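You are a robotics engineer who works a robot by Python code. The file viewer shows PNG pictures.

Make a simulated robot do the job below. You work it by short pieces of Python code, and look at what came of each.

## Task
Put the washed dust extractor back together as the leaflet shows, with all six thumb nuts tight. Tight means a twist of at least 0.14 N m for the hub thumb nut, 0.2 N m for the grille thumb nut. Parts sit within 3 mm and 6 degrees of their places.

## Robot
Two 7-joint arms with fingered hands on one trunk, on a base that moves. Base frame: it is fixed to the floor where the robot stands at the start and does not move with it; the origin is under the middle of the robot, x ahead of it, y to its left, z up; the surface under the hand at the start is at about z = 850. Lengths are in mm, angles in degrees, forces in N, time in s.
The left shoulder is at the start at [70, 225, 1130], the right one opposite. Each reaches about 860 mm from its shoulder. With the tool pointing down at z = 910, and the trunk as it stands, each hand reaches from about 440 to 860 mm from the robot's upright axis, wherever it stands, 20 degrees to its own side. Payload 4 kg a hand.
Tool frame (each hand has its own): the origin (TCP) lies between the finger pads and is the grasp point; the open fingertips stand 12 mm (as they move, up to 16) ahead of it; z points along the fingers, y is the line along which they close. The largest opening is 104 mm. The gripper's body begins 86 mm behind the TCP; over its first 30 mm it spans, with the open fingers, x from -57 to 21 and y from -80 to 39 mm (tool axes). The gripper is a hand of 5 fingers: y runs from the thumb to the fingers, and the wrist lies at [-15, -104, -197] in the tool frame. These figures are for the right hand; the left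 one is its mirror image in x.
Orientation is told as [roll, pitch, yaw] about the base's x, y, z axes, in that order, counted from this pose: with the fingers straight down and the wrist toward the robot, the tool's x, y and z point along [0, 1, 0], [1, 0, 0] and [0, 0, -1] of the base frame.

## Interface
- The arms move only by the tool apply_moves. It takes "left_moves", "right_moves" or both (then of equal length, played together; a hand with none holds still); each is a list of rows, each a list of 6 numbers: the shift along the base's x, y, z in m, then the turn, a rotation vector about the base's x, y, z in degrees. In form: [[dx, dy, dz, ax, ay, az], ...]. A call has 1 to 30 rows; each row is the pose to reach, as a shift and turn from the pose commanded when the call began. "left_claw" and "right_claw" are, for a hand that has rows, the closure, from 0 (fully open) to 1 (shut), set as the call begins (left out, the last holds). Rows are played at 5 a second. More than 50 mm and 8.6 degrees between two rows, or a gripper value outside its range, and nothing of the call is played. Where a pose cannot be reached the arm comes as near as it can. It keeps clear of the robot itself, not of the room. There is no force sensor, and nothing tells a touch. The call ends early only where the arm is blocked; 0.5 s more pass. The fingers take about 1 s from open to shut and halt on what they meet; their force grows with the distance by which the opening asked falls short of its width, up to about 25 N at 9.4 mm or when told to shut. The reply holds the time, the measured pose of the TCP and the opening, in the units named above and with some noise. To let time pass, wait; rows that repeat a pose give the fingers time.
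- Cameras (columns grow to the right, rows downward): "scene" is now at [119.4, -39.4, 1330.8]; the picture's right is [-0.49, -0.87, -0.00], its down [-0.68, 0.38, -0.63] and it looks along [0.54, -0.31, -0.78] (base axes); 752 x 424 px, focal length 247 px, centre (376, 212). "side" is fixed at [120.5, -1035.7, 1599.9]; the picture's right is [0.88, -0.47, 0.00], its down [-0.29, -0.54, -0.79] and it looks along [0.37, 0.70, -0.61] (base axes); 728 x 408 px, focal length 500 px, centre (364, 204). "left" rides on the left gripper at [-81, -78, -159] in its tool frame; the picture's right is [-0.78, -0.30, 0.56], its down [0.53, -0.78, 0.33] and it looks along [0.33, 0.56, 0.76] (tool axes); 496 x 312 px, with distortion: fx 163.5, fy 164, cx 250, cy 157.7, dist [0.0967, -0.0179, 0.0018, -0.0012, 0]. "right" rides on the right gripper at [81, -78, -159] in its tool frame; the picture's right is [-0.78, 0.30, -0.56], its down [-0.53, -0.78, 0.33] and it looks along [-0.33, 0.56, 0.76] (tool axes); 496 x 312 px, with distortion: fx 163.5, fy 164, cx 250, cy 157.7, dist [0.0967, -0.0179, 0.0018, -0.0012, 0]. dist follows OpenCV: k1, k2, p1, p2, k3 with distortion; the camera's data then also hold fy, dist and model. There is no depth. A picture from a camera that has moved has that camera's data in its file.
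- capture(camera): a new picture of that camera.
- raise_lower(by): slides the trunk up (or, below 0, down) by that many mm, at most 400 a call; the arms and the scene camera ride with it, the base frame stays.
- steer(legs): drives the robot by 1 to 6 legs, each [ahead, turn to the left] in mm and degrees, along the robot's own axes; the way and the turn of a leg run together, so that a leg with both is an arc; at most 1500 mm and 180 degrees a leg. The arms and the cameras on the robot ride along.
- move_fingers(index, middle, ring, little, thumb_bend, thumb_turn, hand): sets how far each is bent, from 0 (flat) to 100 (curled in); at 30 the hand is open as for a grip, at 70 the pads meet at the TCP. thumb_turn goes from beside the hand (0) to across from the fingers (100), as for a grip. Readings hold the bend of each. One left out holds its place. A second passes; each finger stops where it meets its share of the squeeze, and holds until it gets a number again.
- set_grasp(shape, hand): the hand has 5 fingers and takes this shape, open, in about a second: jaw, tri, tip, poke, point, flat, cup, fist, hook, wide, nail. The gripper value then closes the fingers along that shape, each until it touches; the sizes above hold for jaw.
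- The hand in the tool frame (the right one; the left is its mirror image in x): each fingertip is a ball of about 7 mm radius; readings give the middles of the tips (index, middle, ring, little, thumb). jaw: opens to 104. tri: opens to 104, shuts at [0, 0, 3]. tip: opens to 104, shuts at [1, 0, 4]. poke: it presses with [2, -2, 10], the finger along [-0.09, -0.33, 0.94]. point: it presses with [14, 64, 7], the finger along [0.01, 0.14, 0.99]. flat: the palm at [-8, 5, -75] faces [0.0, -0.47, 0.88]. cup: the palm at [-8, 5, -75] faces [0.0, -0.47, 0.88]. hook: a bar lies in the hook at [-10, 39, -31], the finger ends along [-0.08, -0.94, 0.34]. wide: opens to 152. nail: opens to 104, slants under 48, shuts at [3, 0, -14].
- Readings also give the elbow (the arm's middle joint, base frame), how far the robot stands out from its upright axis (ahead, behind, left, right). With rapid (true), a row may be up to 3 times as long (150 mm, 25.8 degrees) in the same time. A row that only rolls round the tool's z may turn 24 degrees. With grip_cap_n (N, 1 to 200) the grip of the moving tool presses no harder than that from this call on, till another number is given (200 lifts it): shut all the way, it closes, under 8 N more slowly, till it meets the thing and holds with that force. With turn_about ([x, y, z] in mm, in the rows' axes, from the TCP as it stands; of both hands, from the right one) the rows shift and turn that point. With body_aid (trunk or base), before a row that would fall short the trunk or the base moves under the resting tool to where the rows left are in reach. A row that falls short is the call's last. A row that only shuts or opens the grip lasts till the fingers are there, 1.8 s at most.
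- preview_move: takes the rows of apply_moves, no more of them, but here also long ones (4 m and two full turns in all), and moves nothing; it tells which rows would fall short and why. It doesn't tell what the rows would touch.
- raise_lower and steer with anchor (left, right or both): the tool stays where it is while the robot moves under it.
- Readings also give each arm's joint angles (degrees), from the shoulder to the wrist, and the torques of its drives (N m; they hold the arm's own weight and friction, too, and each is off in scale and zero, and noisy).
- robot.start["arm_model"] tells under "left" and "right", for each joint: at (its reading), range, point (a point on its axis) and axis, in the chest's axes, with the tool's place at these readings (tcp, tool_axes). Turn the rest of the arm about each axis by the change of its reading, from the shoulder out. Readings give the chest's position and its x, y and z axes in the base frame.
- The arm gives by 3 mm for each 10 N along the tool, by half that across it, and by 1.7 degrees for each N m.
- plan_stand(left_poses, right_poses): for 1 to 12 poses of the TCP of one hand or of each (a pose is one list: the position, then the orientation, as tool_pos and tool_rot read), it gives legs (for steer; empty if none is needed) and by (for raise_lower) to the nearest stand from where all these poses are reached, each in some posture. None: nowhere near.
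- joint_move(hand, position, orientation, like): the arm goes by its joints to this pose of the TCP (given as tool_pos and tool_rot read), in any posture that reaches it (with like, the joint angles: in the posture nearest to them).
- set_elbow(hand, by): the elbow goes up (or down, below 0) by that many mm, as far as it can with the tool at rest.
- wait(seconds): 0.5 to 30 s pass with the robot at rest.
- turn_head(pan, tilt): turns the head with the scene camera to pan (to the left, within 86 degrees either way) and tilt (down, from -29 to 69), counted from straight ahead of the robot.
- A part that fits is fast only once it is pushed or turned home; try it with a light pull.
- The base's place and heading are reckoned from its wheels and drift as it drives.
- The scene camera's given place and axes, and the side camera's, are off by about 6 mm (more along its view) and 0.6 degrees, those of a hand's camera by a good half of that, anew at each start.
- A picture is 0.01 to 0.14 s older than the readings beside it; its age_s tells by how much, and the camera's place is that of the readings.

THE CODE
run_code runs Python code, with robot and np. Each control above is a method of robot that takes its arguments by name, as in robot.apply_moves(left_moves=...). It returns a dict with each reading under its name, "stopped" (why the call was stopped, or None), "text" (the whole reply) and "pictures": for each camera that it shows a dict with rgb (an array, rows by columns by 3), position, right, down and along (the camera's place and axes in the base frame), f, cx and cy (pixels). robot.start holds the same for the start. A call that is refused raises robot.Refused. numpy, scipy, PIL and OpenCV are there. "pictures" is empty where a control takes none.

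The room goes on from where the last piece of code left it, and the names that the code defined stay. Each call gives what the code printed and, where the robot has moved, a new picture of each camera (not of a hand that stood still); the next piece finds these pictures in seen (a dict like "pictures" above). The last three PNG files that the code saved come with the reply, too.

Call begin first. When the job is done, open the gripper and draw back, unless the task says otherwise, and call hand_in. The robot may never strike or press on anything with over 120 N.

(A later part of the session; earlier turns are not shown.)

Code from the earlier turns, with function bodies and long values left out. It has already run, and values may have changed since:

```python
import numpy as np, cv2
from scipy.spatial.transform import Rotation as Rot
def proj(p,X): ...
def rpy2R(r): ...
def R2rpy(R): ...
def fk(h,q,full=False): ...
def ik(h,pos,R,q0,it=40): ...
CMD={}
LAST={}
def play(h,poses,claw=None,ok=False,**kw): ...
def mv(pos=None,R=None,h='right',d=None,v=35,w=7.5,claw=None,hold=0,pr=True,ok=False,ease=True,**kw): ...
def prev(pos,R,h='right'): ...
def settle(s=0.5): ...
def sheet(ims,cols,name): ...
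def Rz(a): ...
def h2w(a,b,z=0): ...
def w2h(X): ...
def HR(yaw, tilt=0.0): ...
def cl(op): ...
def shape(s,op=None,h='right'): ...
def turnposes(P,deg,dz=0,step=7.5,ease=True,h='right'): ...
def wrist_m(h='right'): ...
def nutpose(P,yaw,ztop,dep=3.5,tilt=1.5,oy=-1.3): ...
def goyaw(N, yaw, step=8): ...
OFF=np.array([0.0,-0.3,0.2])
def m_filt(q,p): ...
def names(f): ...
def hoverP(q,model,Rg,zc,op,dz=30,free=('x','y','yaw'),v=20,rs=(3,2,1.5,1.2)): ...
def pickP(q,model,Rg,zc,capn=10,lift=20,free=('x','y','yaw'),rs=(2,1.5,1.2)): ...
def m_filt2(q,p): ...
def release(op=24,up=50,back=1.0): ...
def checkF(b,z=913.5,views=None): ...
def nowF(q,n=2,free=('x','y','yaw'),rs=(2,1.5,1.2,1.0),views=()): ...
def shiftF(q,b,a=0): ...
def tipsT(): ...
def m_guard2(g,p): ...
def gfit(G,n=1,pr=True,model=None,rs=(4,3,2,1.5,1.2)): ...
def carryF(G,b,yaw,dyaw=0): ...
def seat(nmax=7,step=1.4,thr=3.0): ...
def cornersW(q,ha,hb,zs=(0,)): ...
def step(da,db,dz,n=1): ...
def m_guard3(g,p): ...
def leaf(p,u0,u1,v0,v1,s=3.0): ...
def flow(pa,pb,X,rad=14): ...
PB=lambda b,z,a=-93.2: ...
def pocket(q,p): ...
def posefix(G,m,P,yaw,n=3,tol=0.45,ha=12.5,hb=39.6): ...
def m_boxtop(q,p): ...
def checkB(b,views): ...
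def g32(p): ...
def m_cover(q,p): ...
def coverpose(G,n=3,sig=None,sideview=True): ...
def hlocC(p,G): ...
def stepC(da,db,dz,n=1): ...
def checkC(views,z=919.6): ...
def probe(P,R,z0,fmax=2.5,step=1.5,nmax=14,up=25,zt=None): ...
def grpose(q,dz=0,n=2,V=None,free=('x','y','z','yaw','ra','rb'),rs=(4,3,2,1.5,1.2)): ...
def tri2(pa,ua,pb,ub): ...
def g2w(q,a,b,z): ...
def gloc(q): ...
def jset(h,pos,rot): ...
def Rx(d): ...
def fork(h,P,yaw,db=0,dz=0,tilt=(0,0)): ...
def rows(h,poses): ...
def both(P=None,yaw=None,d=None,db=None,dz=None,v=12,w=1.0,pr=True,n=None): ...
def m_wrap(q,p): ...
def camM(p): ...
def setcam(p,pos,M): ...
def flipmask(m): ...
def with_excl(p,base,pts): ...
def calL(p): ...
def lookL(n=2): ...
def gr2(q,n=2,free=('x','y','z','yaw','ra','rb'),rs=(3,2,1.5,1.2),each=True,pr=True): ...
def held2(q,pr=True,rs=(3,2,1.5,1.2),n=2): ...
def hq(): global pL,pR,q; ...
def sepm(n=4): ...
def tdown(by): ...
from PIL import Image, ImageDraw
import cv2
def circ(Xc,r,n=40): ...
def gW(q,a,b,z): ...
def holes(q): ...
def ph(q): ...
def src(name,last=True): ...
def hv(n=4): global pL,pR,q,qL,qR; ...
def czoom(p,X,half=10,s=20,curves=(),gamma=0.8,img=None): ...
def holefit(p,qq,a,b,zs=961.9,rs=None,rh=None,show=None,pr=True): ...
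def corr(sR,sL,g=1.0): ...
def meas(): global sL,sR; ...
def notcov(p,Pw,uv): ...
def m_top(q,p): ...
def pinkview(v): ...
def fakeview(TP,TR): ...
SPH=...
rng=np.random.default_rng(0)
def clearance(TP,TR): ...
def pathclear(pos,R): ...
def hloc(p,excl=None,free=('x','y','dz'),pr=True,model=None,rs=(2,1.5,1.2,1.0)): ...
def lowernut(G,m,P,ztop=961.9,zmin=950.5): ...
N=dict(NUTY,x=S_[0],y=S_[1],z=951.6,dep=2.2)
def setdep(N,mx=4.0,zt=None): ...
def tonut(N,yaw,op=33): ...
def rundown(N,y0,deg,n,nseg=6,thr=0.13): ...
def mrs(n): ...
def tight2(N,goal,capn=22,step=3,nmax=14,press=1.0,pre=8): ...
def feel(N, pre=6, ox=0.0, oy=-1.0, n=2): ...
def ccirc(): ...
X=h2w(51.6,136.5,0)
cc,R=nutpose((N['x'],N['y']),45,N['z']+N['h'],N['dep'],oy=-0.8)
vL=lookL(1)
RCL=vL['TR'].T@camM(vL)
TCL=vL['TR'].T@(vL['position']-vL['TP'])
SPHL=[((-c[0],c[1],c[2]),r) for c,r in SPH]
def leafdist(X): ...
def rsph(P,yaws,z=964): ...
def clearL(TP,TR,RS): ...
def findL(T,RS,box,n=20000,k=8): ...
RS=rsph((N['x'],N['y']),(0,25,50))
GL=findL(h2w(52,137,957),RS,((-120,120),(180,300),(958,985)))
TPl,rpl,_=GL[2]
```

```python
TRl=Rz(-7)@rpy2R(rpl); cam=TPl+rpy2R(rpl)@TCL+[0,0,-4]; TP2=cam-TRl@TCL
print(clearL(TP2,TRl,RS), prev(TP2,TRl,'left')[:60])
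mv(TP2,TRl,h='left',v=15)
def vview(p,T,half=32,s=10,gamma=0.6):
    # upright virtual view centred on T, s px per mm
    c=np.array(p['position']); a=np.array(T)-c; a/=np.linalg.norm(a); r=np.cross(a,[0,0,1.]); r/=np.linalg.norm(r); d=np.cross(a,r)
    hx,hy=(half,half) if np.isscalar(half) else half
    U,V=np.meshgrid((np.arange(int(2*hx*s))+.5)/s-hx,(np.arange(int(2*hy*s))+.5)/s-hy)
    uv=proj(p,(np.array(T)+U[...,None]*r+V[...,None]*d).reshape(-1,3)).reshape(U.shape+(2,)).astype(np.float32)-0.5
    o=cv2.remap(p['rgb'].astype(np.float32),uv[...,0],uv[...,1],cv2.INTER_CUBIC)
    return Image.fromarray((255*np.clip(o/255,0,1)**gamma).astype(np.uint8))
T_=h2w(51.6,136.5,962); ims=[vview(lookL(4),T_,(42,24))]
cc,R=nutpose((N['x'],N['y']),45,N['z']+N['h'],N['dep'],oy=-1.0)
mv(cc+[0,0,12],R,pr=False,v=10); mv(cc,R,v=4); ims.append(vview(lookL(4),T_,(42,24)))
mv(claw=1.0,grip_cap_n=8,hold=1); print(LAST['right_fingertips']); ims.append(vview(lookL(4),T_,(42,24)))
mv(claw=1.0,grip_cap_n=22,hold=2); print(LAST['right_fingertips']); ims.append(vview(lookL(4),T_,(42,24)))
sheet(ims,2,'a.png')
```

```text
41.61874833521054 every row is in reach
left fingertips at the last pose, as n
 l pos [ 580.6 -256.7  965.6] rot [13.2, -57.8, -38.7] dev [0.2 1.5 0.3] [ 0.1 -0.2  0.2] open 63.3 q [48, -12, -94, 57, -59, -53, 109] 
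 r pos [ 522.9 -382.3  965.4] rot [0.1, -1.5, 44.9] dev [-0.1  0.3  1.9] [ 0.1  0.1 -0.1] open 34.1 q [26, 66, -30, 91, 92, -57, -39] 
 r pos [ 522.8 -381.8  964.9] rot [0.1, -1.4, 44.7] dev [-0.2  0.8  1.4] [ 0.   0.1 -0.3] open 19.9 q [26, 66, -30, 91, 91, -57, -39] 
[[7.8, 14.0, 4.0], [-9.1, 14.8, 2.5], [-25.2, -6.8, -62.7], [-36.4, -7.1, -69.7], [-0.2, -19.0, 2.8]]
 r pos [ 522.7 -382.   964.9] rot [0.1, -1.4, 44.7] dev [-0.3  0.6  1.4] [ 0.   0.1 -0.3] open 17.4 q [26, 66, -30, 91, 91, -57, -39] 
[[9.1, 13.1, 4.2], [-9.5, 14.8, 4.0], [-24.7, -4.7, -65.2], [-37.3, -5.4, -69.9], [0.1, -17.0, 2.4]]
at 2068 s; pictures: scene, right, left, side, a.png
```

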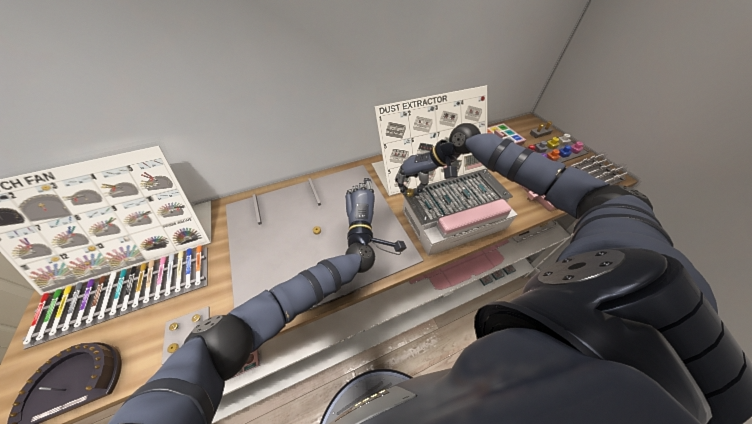

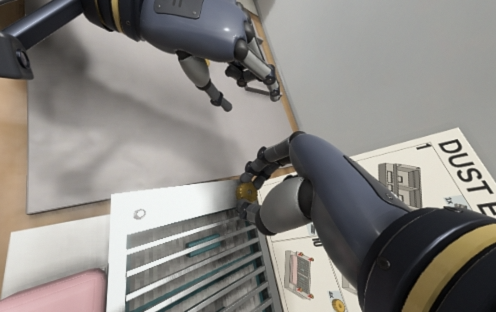

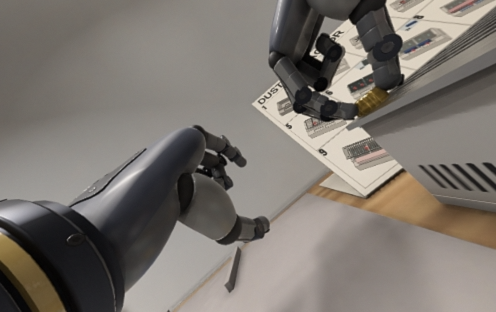

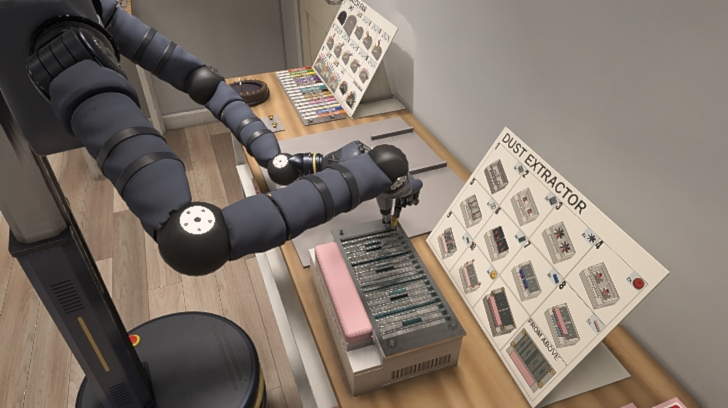

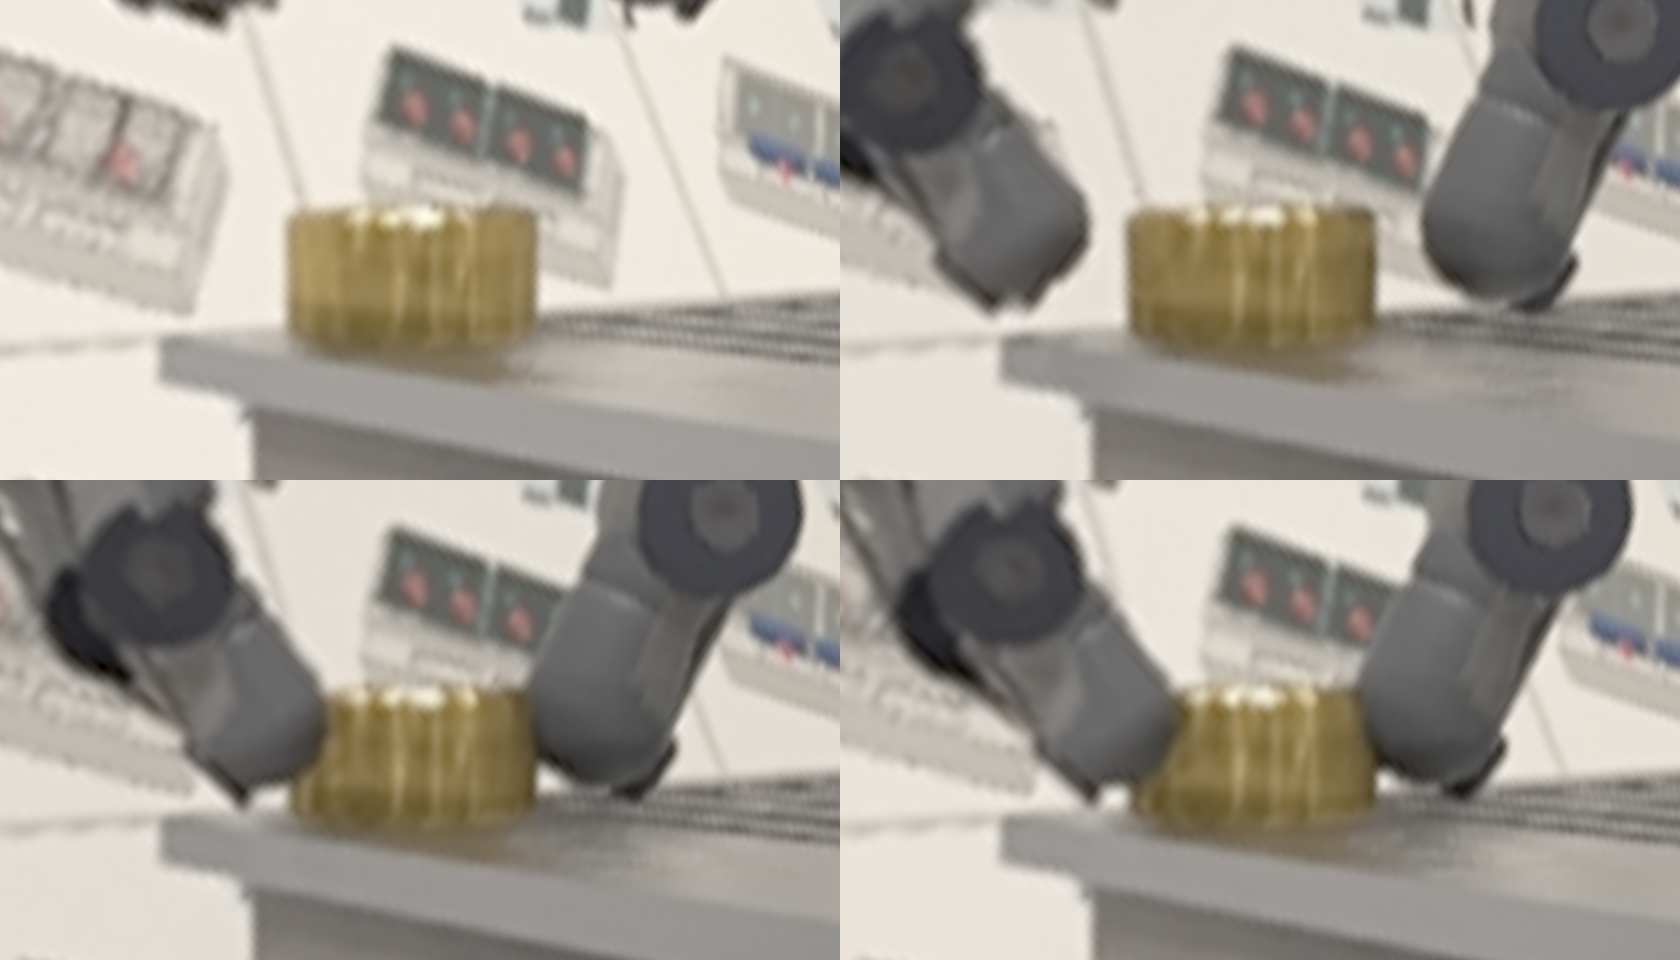

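```python
def film(N,n,step=3,m0=-0.035,r0=0.0,goal=0.36):
    ims=[]; pk=0
    for k in range(n):
        play('right',turnposes((N['x']-OFF[0],N['y']-OFF[1]),-step,step=2.5)); m_,r_,p_=mrs(3); t=(m_-m0)/0.88
        print('%2d twist %.2f lag %.2f'%(k,t,(r_-r0)/1.7),'dev',np.round(p_,1).tolist(),'z',LAST['right_tool_pos'][2],[LAST['right_fingertips'][i] for i in(0,1,4)])
        a=vview(lookL(2),T_,(28,16),s=8); ImageDraw.Draw(a).text((5,5),'%d %.2f'%(k,t),fill='red'); ims.append(a); pk=max(pk,t)
        if t>goal or t<pk-0.12 or ccirc()[2]<14.3: break
    return ims
mv(d=(0,0,-1.2)); print(mrs(3))
ims=film(N,12)
sheet(ims,4,'a.png')
```

```text
r pos [ 522.5 -383.2  964.9] rot [0.1, -1.5, 44.7] dev [-0.5 -0.6  2.6] [ 0.1  0.1 -0.3] open 17.4 q [26, 66, -30, 91, 91, -57, -39] 
(np.float64(-0.05239926674492993), np.float64(-0.2973822290669728), array([ 0.1, -0.7, -2.6]))
 0 twist -0.01 lag 0.06 dev [0.3, -0.6, -2.6] z 964.9 [[9.3, 13.4, 4.0], [-8.7, 13.7, 3.0], [-0.9, -17.2, 2.9]]
 1 twist 0.01 lag 0.06 dev [1.4, -0.9, -2.3] z 964.6 [[9.3, 13.4, 4.0], [-8.8, 14.4, 3.4], [0.1, -16.7, 2.6]]
 2 twist 0.04 lag 0.10 dev [2.3, -0.8, -2.4] z 964.7 [[7.4, 13.4, 3.9], [-8.8, 14.4, 3.4], [-1.2, -16.7, 2.0]]
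 3 twist 0.08 lag 0.06 dev [2.5, -0.5, -1.4] z 963.7 [[8.8, 11.3, 4.4], [-8.8, 14.4, 3.4], [-0.7, -15.7, 1.7]]
 4 twist 0.16 lag 0.30 dev [1.4, 0.4, -1.7] z 964.0 [[9.2, 10.3, 3.4], [-7.9, 14.8, 3.0], [-0.7, -15.7, 1.7]]
 5 twist 0.15 lag 0.08 dev [0.1, 0.3, -1.5] z 963.7 [[8.8, 12.1, 4.1], [-3.4, 15.5, 3.4], [1.6, -17.5, 2.1]]
 6 twist 0.15 lag 0.18 dev [0.0, -0.4, -1.0] z 962.6 [[10.1, 12.8, 3.7], [-13.1, 12.2, 1.9], [2.8, -15.0, 2.1]]
 7 twist 0.21 lag 0.06 dev [-1.7, -3.6, -1.9] z 964.2 [[9.7, 14.0, 4.2], [-12.9, 13.5, 1.9], [2.8, -13.4, 1.7]]
 8 twist 0.05 lag -0.04 dev [-0.0, -2.5, -1.4] z 963.2 [[9.7, 14.0, 4.2], [-10.4, 12.2, 1.9], [1.1, -15.2, 2.0]]
at 2086 s; pictures: scene, right, side, a.png
```

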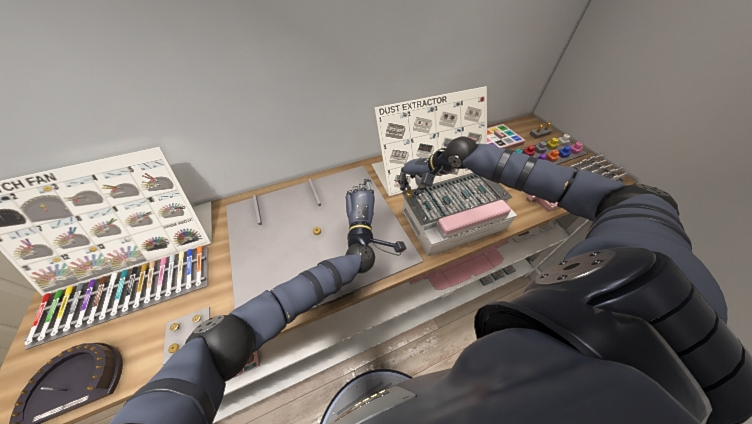

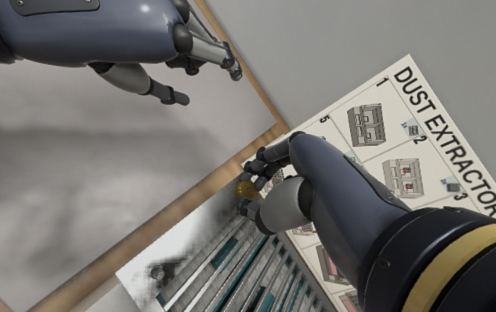

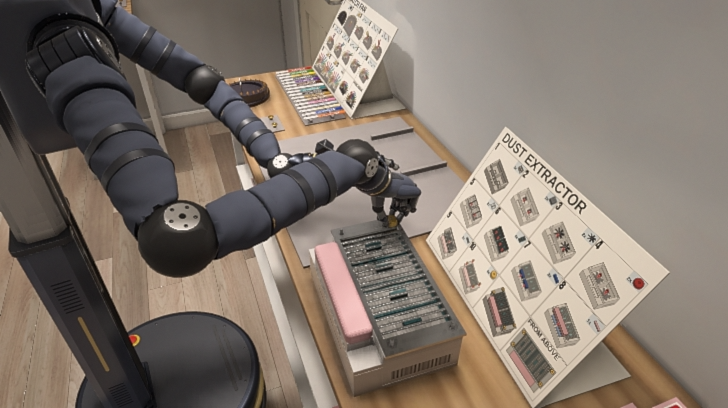

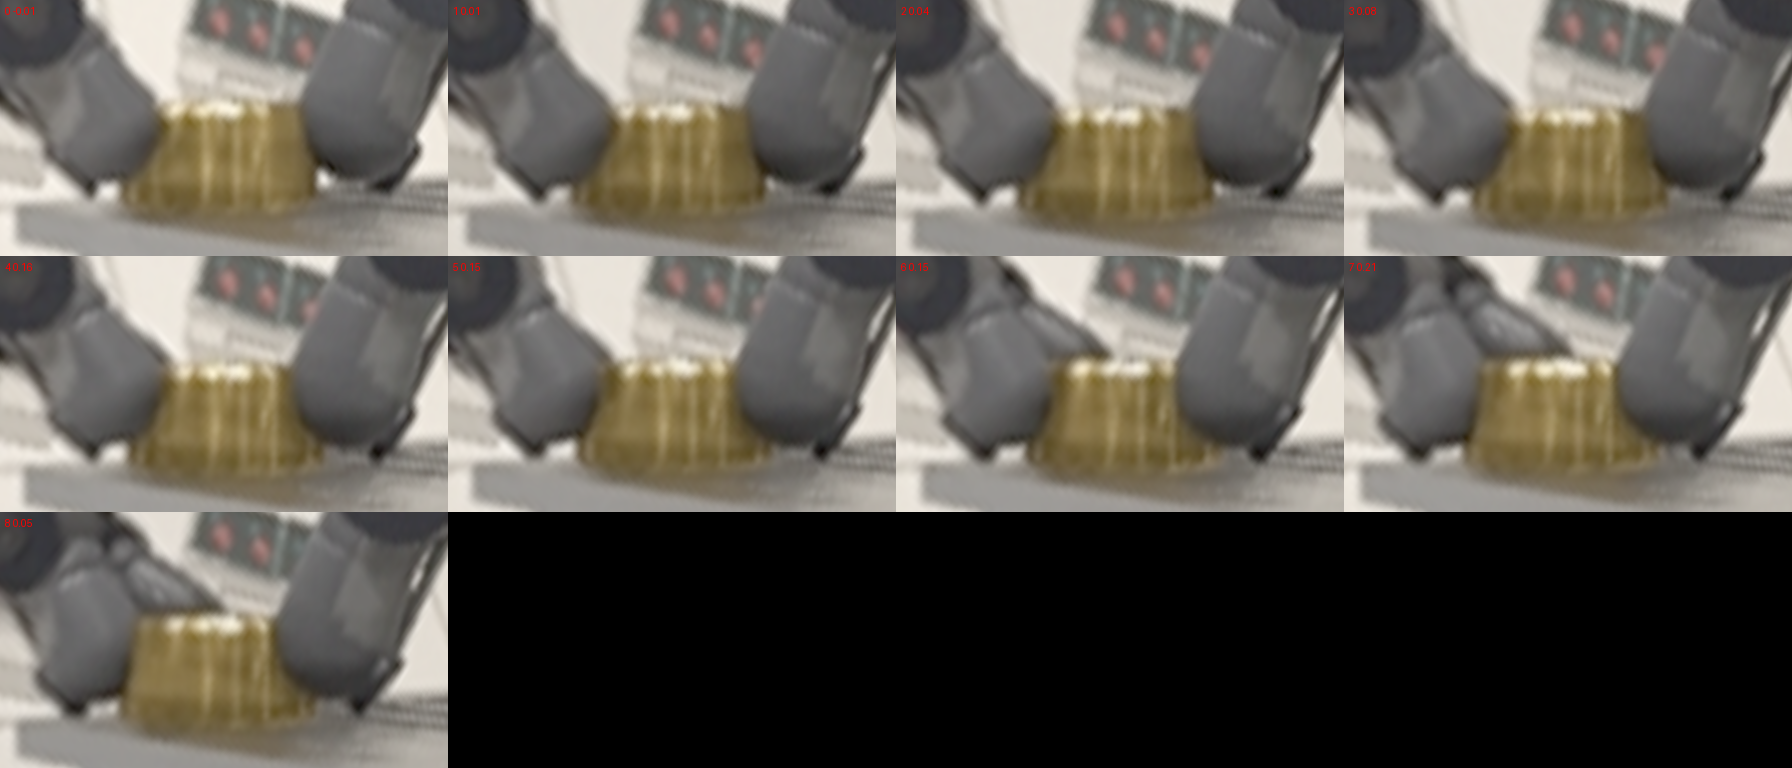

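```python
def samp(n):
    o=[]
    for i in range(n):
        settle(); p_,R_=meas(); Rc=CMD['right'][1]
        o.append(np.r_[Rc.T@(p_-CMD['right'][0]),Rc.T@np.degrees(Rot.from_matrix(R_@Rc.T).as_rotvec()),wrist_m()[1],LAST['right_joint torques']])
    return np.array(o)
np.set_printoptions(precision=2,suppress=True,linewidth=200)
A=samp(8); print(A.mean(0),'\n',A.std(0))
mv(claw=cl(33),pr=False,hold=1); B=samp(8); print(B.mean(0),'\n',B.std(0))
mv(claw=cl(38),pr=False,hold=1); B2=samp(8); print(B2.mean(0))
mv(claw=cl(33),pr=False,hold=1); B3=samp(8); print(B3.mean(0))
pos,Rt,pts,axs=fk('right',LAST['right_joint angles'],True); print(np.round((pts-pos)@Rt,1)[4:],np.round(axs@Rt,2)[4:])
```

```text
[-0.44 -2.4  -2.01 -0.09 -0.26  0.25 -0.06  7.81  9.59  6.56  3.02  0.35  0.89  0.08] 
 [0.57 0.1  0.68 0.03 0.05 0.05 0.03 0.17 0.44 0.22 0.34 0.12 0.05 0.04]
[-0.09 -1.49 -1.46  0.04 -0.08  0.   -0.03  7.28 10.52  6.25  2.14  0.04  0.58  0.02] 
 [0.37 0.31 0.91 0.05 0.08 0.   0.01 0.27 0.27 0.3  0.13 0.06 0.08 0.01]
[ 0.25 -1.4  -1.7   0.09 -0.11  0.01 -0.02  7.24 10.35  6.11  2.19  0.07  0.56  0.03]
[ 0.05 -1.16 -1.48  0.06 -0.11 -0.01 -0.03  7.17 10.33  6.1   2.28  0.13  0.57  0.04]
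[[ -30.3 -313.4 -220.4]
 [ -15.  -104.4 -197.2]
 [ -15.   -71.4 -153.3]] [[ 0.07  0.99  0.11]
 [-1.    0.08 -0.06]
 [ 0.    0.6   0.8 ]]
at 2105 s; pictures: scene, right, side
```

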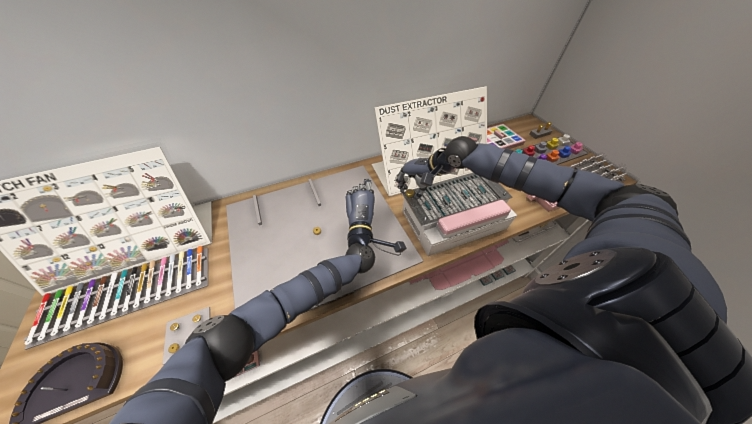

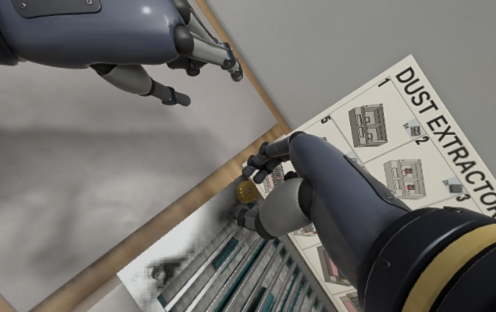

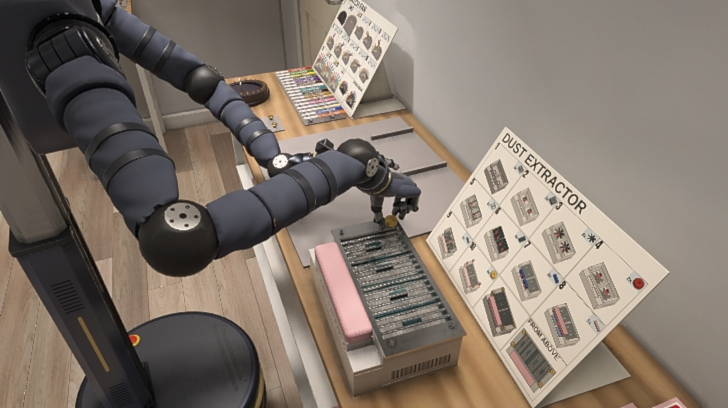

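```python
def st1(n=1):
    o=[]
    for i in range(n):
        if i: settle()
        p_,R_=meas(); Rc=CMD['right'][1]
        o.append(np.r_[Rc.T@(p_-CMD['right'][0]),Rc.T@np.degrees(Rot.from_matrix(R_@Rc.T).as_rotvec()),wrist_m()[1]])
    return np.mean(o,0)
def tight3(N,yaw,F=17,ox=2.0,oy=-1.0,zt=963.4,step=3,nmax=10,goal=0.33,press=0.5,filmT=None):
    setdep(N,zt=zt); goyaw(N,yaw)
    cc,R=nutpose((N['x'],N['y']),yaw,N['z']+N['h'],N['dep'],oy=oy); mv(cc-R@[ox,0,0],R,pr=False)
    s0=st1(4); ims=[]
    def snap(t):
        if filmT is not None: a=vview(lookL(2),filmT,(28,16),s=8); ImageDraw.Draw(a).text((5,5),t,fill='red'); ims.append(a)
    mv(claw=1.0,grip_cap_n=F,pr=False,hold=2); s=st1(2); print('open dev',s0[:3],'closed',s-s0,ccirc()); snap('closed')
    pk=0
    for k in range(nmax):
        play('right',turnposes((N['x']-OFF[0],N['y']-OFF[1]),-step,dz=-press if k==0 else 0,step=3)); s=st1(2); t=(s[6]-s0[6])/0.88; lag=-(s[5]-s0[5])/1.7
        print('%2d Mr %.2f lag %.2f'%(k,t,lag),'dev',np.round(s[:3],1).tolist(),'z',LAST['right_tool_pos'][2],[LAST['right_fingertips'][i][:2] for i in(0,1,4)]); snap('%d'%k)
        e=(t+lag)/2; pk=max(pk,e)
        if e>goal or e<pk-0.1 or ccirc()[2]<15 or abs(s[0]-s0[0])>2.3: break
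    A=st1(8); snap('end'); mv(claw=cl(33),pr=False,hold=1); B=st1(8); D=A-B
    print('RELEASE: twist by spring-back %.2f, by drives %.2f; force x,y,z'%(-D[5]/1.7,D[6]/0.88),np.round(D[:3]*[6.7,6.7,3.3],0),'tilt M',np.round(D[3:5]/1.7,2),'yaw',LAST['right_tool_rot'][2])
    snap('open')
    if ims: sheet(ims,4,'a.png')
    return -D[5]/1.7,D[6]/0.88
mv(claw=cl(33),pr=False)
tight3(N,45,F=17,ox=2.0,filmT=T_,nmax=9)
```

```text
open dev [-0.15 -0.54 -0.89] closed [ 0.02 -0.02  0.15  0.    0.   -0.05 -0.  ] [0.5, -0.1, 16.2]
 0 Mr 0.07 lag 0.26 dev [-0.0, -0.4, -1.3] z 964.2 [[8.7, 13.9], [-9.0, 13.0], [-1.4, -16.1]]
 1 Mr 0.13 lag 0.18 dev [0.0, -0.3, -1.5] z 964.4 [[8.7, 13.9], [-9.5, 13.2], [-2.0, -17.0]]
 2 Mr 0.14 lag 0.35 dev [-0.3, -0.4, -1.3] z 964.2 [[8.7, 13.9], [-9.6, 14.0], [-2.1, -16.8]]
 3 Mr 0.14 lag 0.47 dev [0.1, -0.4, -1.5] z 964.4 [[8.7, 13.9], [-9.6, 14.0], [-2.1, -16.8]]
 4 Mr 0.16 lag 0.24 dev [0.5, -0.0, -1.2] z 964.2 [[9.2, 12.6], [-9.5, 14.0], [3.3, -15.9]]
RELEASE: twist by spring-back 0.09, by drives 0.09; force x,y,z [3. 9. 1.] tilt M [ 0.07 -0.03] yaw 29.9
at 2126 s; pictures: scene, right, side, a.png
```

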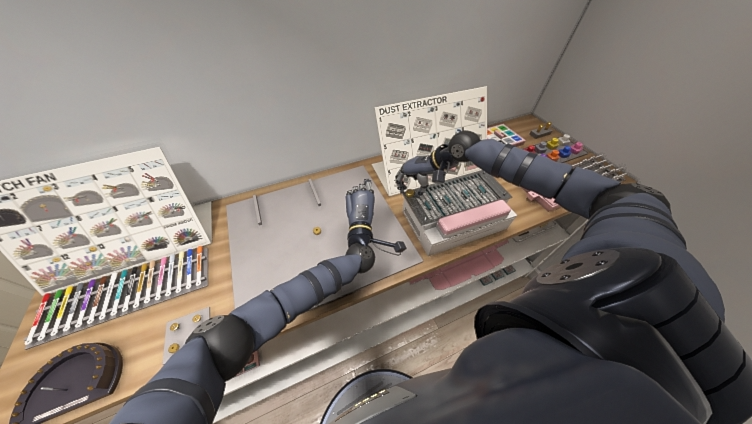

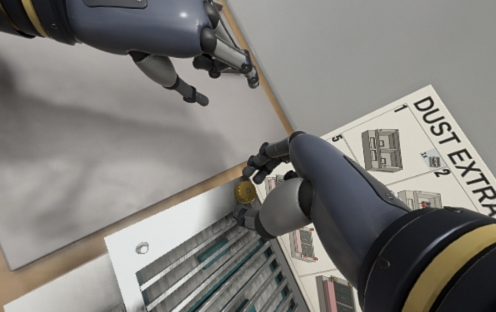

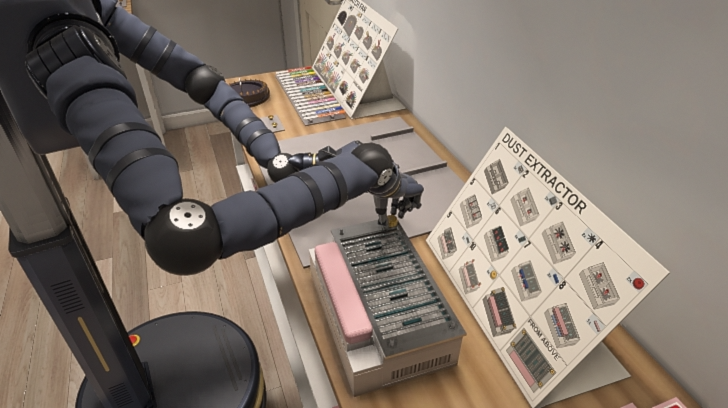

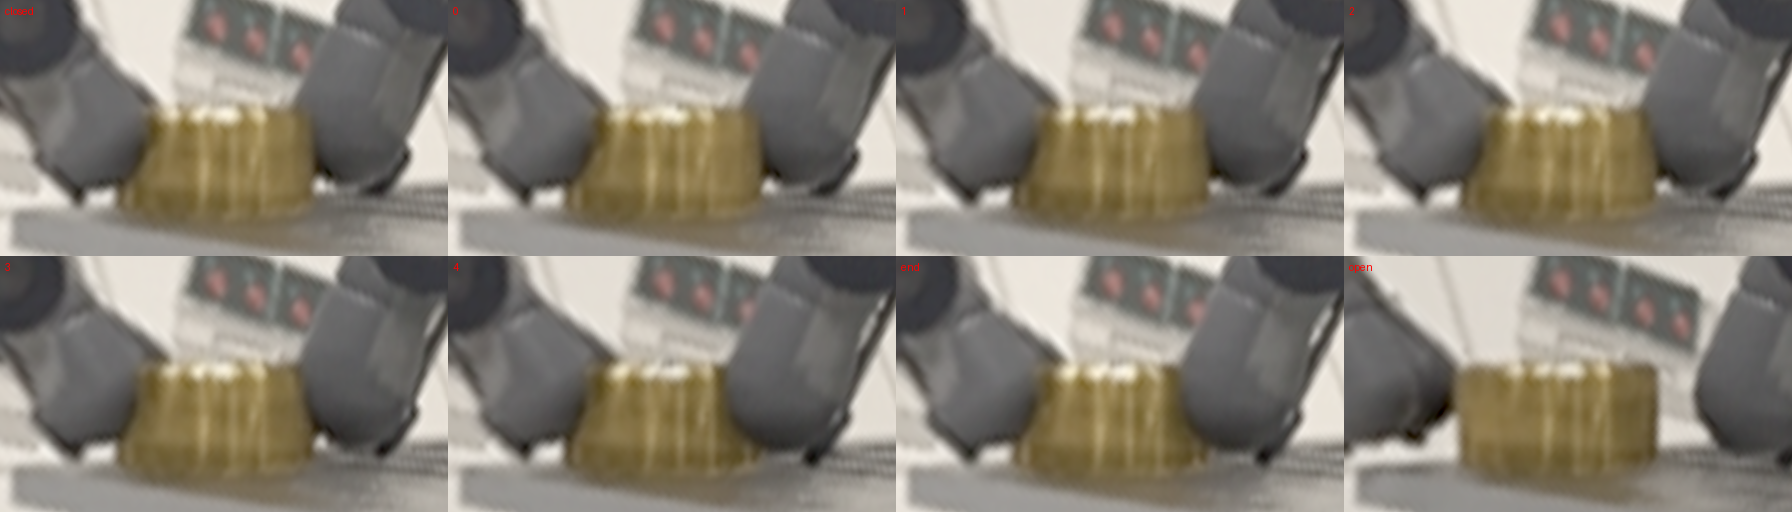

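```python
SIG=np.array([0.25,0.3,0.25,0.2,0.07,0.06,0.02])
def jac():
    pos,Rt,pts,axs=fk('right',LAST['right_joint angles'],True)
    return np.hstack([np.cross(axs,(pos-pts)/1000.)@Rt,axs@Rt])     # tau = J w (w applied by the hand, tool frame)
def wrench(dt,sig=SIG,pr=(50,50,50,0.15,0.15,1.0)):
    J=jac()/sig[:,None]; Hh=J.T@J+np.diag(1/np.array(pr,float)**2); return np.linalg.solve(Hh,J.T@(dt/sig)),np.sqrt(np.diag(np.linalg.inv(Hh)))
print(wrench(A.mean(0)[7:]-B.mean(0)[7:]))
def tq(n):
    o=[]
    for i in range(n):
        if i: settle()
        o.append(LAST['right_joint torques'])
    return np.mean(o,0)
mv(claw=cl(38),pr=False); mv(d=(0,0,2),pr=False); t0=tq(4); R_=CMD['right'][1]
for d in ((0.5,0,0),(-0.5,0,0),(0.5,0,0),(-0.5,0,0),(0,0.5,0),(0,-0.5,0)):
    mv(d=R_@np.array(d,float),pr=False); t=tq(4); print(d,t-t0,wrench(t-t0)[0])
for dg in (-3,-3,-3,-3,3,3,3,3):
    play('right',turnposes((N['x']-OFF[0],N['y']-OFF[1]),dg,step=3)); t=tq(4); print(dg,t-t0,wrench(t-t0)[0])
```

```text
(array([ 1.34,  1.73, -0.57, -0.  , -0.02, -0.  ]), array([0.52, 0.75, 0.54, 0.13, 0.12, 0.08]))
(0.5, 0, 0) [-0.01  0.07 -0.02  0.12 -0.02  0.03  0.01] [ 0.18 -0.   -0.05 -0.01 -0.05  0.03]
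(-0.5, 0, 0) [ 0.1  -0.02  0.05  0.   -0.   -0.01  0.  ] [-0.01  0.01 -0.17  0.02 -0.    0.  ]
(0.5, 0, 0) [-0.13  0.13 -0.07  0.04 -0.01  0.02  0.01] [ 0.09 -0.12  0.11 -0.04 -0.03  0.03]
(-0.5, 0, 0) [-0.05 -0.19 -0.06  0.01 -0.01  0.01 -0.  ] [ 0.03  0.31  0.31  0.02 -0.01 -0.  ]
(0, 0.5, 0) [ 0.02 -0.29  0.01  0.    0.01  0.02 -0.01] [-0.03  0.46  0.26  0.03  0.01 -0.03]
(0, -0.5, 0) [ 0.01 -0.12  0.03  0.03 -0.02 -0.    0.  ] [ 0.05  0.16  0.06  0.02 -0.02  0.01]
-3 [-0.07 -0.29 -0.03 -0.08 -0.07  0.05 -0.02] [-0.22  0.7   0.67  0.03 -0.01 -0.01]
-3 [-0.15 -0.37  0.04 -0.15 -0.11  0.05 -0.02] [-0.3   0.93  0.93  0.03 -0.03  0.01]
-3 [-0.38  0.02  0.02 -0.   -0.18  0.06  0.  ] [-0.05  0.37  0.78 -0.06 -0.12  0.1 ]
-3 [-0.39 -0.19 -0.04 -0.03 -0.24  0.07  0.  ] [ 0.01  0.87  1.22 -0.04 -0.17  0.13]
3 [-0.21 -0.33 -0.08 -0.01 -0.18  0.03 -0.  ] [ 0.05  0.87  1.    0.02 -0.13  0.09]
3 [-0.28 -0.14 -0.06 -0.04 -0.11  0.02  0.  ] [-0.05  0.41  0.75 -0.01 -0.07  0.06]
3 [-0.    0.07 -0.   -0.02 -0.05  0.03  0.01] [-0.08  0.1   0.11 -0.01 -0.03  0.03]
3 [-0.05 -0.18  0.03 -0.06 -0.02 -0.   -0.  ] [-0.1   0.25  0.26  0.02  0.01 -0.01]
at 2157 s; pictures: scene, right, side
```

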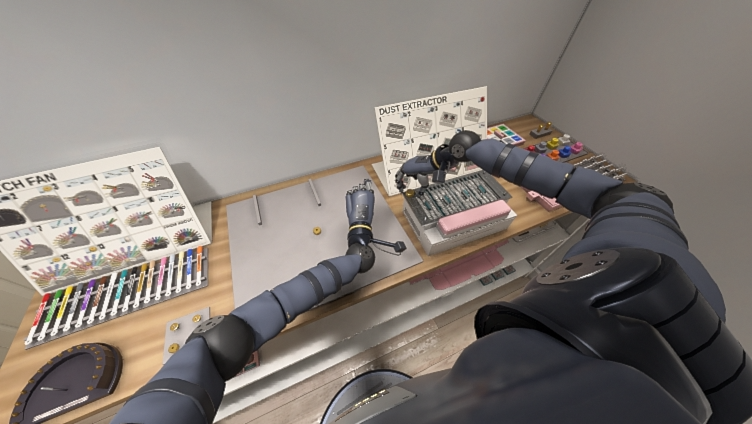

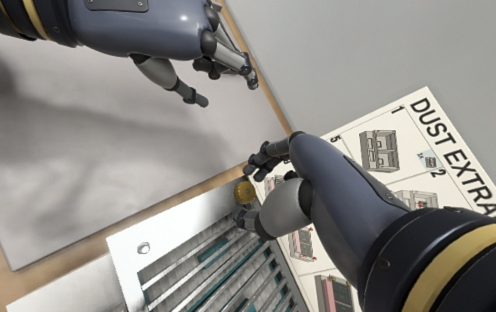

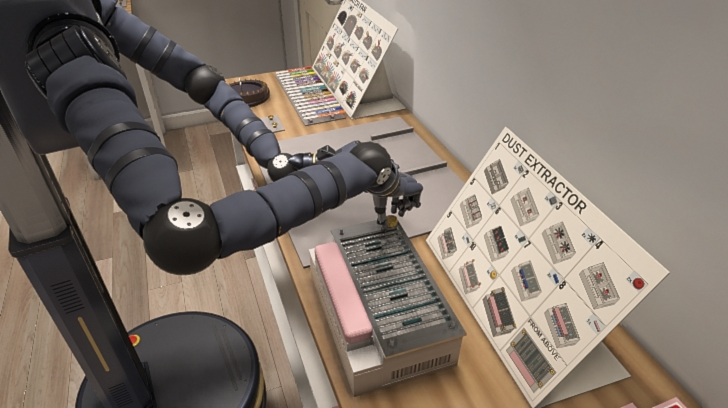

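```python
setdep(N,zt=963.8); goyaw(N,40); cc,R=nutpose((N['x'],N['y']),40,N['z']+N['h'],N['dep'],oy=-1.0); mv(cc-R@[1,0,0],R,pr=False)
O=samp(6).mean(0); mv(claw=1.0,grip_cap_n=17,pr=False,hold=2); CAL=[]
def rec(tag):
    a=samp(5).mean(0)-O; w=wrench(a[7:])[0]; CAL.append((a,w)); print(tag,'dev',a[:3],'rot',a[3:6],'Mr %.2f'%(a[6]/0.88),'w',w,[LAST['right_fingertips'][i][:2] for i in(0,1,4)])
rec('closed')
for d in ((1,0,0),(-1,0,0),(-1,0,0),(1,0,0),(0,1,0),(0,-1,0),(0,-1,0),(0,1,0)):
    mv(d=R@np.array(d,float),pr=False); rec(d)
mv(claw=cl(33),pr=False,hold=1); rec('open')
```

```text
closed dev [-0.49 -0.61  1.38] rot [-0.1  -0.16 -0.06] Mr -0.03 w [-2.47  0.75 -1.21 -0.01 -0.   -0.03] [[8.1, 12.4], [-8.5, 15.0], [-0.1, -16.1]]
(1, 0, 0) dev [-0.96 -0.55  1.25] rot [-0.2  -0.2   0.02] Mr -0.04 w [-1.13  2.1  -0.07  0.   -0.03 -0.02] [[8.1, 12.4], [-8.5, 15.0], [-0.1, -16.1]]
(-1, 0, 0) dev [ 0.09 -0.84  0.18] rot [-0.1 -0.  -0. ] Mr -0.09 w [-3.76  1.78 -1.63  0.01  0.01 -0.1 ] [[8.1, 12.4], [-8.5, 15.0], [-0.1, -16.1]]
(-1, 0, 0) dev [ 1.09 -0.84  0.18] rot [-0.1 -0.  -0. ] Mr -0.08 w [-3.72  1.78 -1.6   0.01  0.01 -0.09] [[8.1, 12.4], [-8.5, 15.0], [-0.1, -16.1]]
(1, 0, 0) dev [ 0.23 -0.86  0.28] rot [-0.2 -0.1 -0.1] Mr -0.08 w [-2.91  1.49 -0.26 -0.    0.02 -0.08] [[8.1, 12.4], [-8.5, 15.0], [-0.1, -16.1]]
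(0, 1, 0) dev [ 0.05 -1.8   0.18] rot [-0.1  0.1 -0. ] Mr -0.09 w [-3.92  1.86 -1.44  0.01  0.02 -0.1 ] [[8.1, 12.4], [-8.5, 15.0], [-0.1, -16.1]]
(0, -1, 0) dev [ 0.21 -0.82  0.18] rot [-0.1  0.1 -0. ] Mr -0.09 w [-2.83  1.24 -1.74  0.    0.01 -0.09] [[8.1, 12.4], [-8.5, 15.0], [-0.1, -16.1]]
(0, -1, 0) dev [ 0.18 -0.03  0.07] rot [-0.2 -0.1  0. ] Mr -0.10 w [-2.91 -0.7  -2.11 -0.04 -0.   -0.09] [[8.1, 12.4], [-8.5, 15.0], [-0.1, -16.1]]
(0, 1, 0) dev [ 0.23 -0.86  0.28] rot [ 0.2 -0.1  0.1] Mr -0.08 w [-2.92  0.69 -0.49  0.02  0.01 -0.09] [[8.1, 12.4], [-8.5, 15.0], [-0.1, -16.1]]
open dev [-1.34 -1.15  0.91] rot [ 0.2 -0.2  0. ] Mr 0.00 w [ 0.08  0.13  0.    0.02 -0.01  0.  ] [[9.4, 24.1], [-7.9, 23.3], [-0.5, -25.0]]
at 2193 s; pictures: scene, right, side
```

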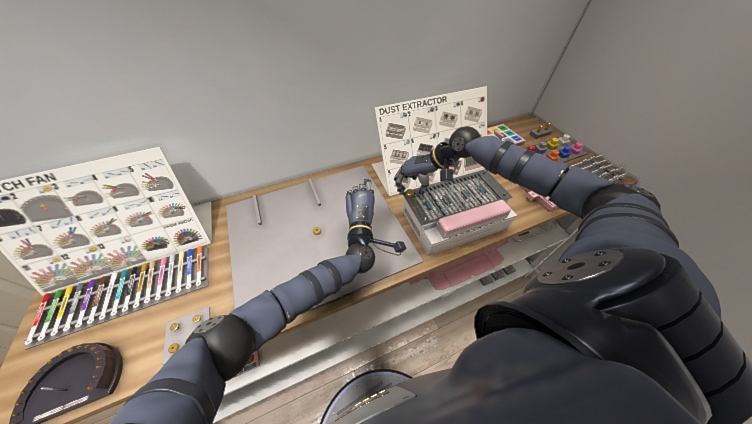

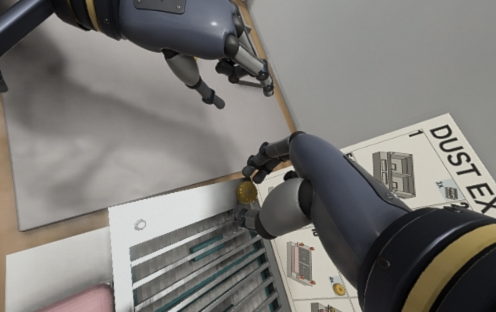

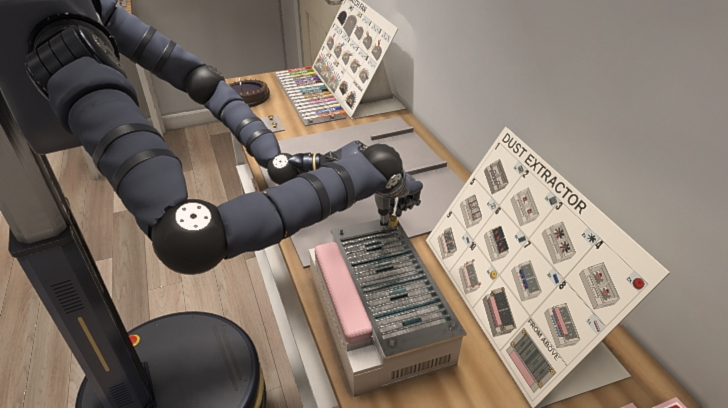

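```python
SIGW=np.array([0.6,0.6,0.5,0.4,0.05,0.05,0.015])
def tight4(N,yaw,F=22,ox=1.0,oy=-1.0,zt=963.6,step=2.5,nmax=14,goal=0.32,gain=0.25,filmT=None,fx0=0.0,drop=0.1,span=None):
    setdep(N,zt=zt); span=span or step*nmax; ys=[yaw-span,yaw-span/2,yaw]; tb=[]
    for y in ys: goyaw(N,y); tb.append(tq(5))
    co=np.polyfit(ys,np.array(tb),2); base=lambda y:co[0]*y*y+co[1]*y+co[2]
    cc,R=nutpose((N['x'],N['y']),yaw,N['z']+N['h'],N['dep'],oy=oy); mv(cc-R@[ox,0,0],R,pr=False); ims=[]
    def snap(t):
        if filmT is not None: a=vview(lookL(2),filmT,(28,16),s=8); ImageDraw.Draw(a).text((5,5),t,fill='red'); ims.append(a)
    def W(n):
        y=R2rpy(CMD['right'][1])[2]; dt=tq(n)-base(y); w=wrench(dt,SIGW,(50,50,50,0.05,0.05,1.0))[0]; return w
    mv(claw=1.0,grip_cap_n=F,pr=False,hold=2); w=W(2); print('closed',w,ccirc(),'z',LAST['right_tool_pos'][2]); snap('closed')
    pk=0; sx=0
    for k in range(nmax):
        dx=float(np.clip(-gain*(w[0]-fx0),-0.8,0.8)); sx+=dx
        ps=turnposes((N['x']-OFF[0],N['y']-OFF[1]),-step,step=3); ps=[(a+b@[dx,0,0],b) for a,b in ps]; play('right',ps); w=W(2)
        if w[5]>goal-0.04: w=W(4)
        T=LAST['right_fingertips']; print('%2d T %.2f'%(k,w[5]),'F',np.round(w[:3],1).tolist(),'sx %.1f'%sx,'z',LAST['right_tool_pos'][2],[T[i][:2] for i in(0,1,4)]); snap('%d %.2f'%(k,w[5]))
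        pk=max(pk,w[5])
        if w[5]>goal or w[5]<pk-drop or ccirc()[2]<14.5: break
    A=tq(6); mv(claw=cl(33),pr=False,hold=1); B=tq(6); w=wrench(A-B,SIGW,(50,50,50,0.05,0.05,1.0))[0]
    print('RELEASE w',w,'peak %.2f'%pk,'yaw',LAST['right_tool_rot'][2]); snap('open')
    if ims: sheet(ims,4,'a.png')
    return w[5],pk
tight4(N,48,F=22,filmT=T_)
```

```text
closed [-0.19  2.18 -1.4   0.   -0.    0.03] [-0.1, 0.7, 15.7] z 963.4
 0 T 0.06 F [-1.2, 2.5, -2.0] sx 0.0 z 963.5 [[9.8, 12.9], [-8.0, 14.3], [0.0, -17.2]]
 1 T 0.03 F [-1.7, 2.3, -3.4] sx 0.3 z 964.9 [[9.3, 12.5], [-8.0, 14.3], [1.6, -15.4]]
 2 T -0.01 F [-1.8, 1.2, -3.6] sx 0.8 z 964.1 [[9.3, 12.5], [-9.9, 15.0], [1.1, -16.0]]
 3 T 0.04 F [-2.2, 2.1, -3.1] sx 1.2 z 964.2 [[9.3, 12.5], [-9.9, 15.0], [0.1, -15.4]]
 4 T 0.03 F [-2.4, 1.6, -3.0] sx 1.8 z 964.2 [[8.9, 11.0], [-9.9, 15.0], [-0.8, -15.6]]
 5 T 0.01 F [-1.9, 2.3, -2.9] sx 2.4 z 964.1 [[8.9, 11.2], [-9.9, 15.0], [-1.6, -16.2]]
 6 T -0.02 F [-1.7, 1.3, -2.8] sx 2.9 z 964.6 [[8.9, 11.2], [-9.2, 16.0], [-1.6, -16.2]]
 7 T 0.04 F [-1.8, 0.3, -2.9] sx 3.3 z 964.5 [[8.9, 11.2], [-9.2, 16.0], [-1.4, -15.8]]
 8 T 0.09 F [-1.6, -0.3, -2.6] sx 3.7 z 964.5 [[8.9, 10.2], [-9.2, 16.0], [-1.4, -15.8]]
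 9 T 0.12 F [-1.2, -0.1, -1.8] sx 4.1 z 963.9 [[8.9, 10.2], [-9.2, 16.0], [-0.6, -15.0]]
10 T 0.17 F [-1.9, -1.3, -2.6] sx 4.4 z 963.9 [[8.0, 9.8], [-9.2, 16.0], [-0.6, -15.0]]
11 T 0.25 F [-2.6, -0.4, -2.2] sx 4.9 z 963.6 [[8.0, 9.8], [-10.9, 16.4], [-0.6, -15.0]]
12 T 0.26 F [-1.6, -0.3, -2.1] sx 5.6 z 963.6 [[8.2, 9.4], [-10.9, 16.4], [-0.6, -15.0]]
13 T 0.28 F [-1.5, 0.1, -1.8] sx 6.0 z 963.4 [[8.2, 9.4], [-10.9, 16.4], [-1.7, -15.3]]
RELEASE w [-0.76 -0.36 -2.56  0.    0.    0.26] peak 0.28 yaw 12.9
at 2232 s; pictures: scene, right, side, a.png
```

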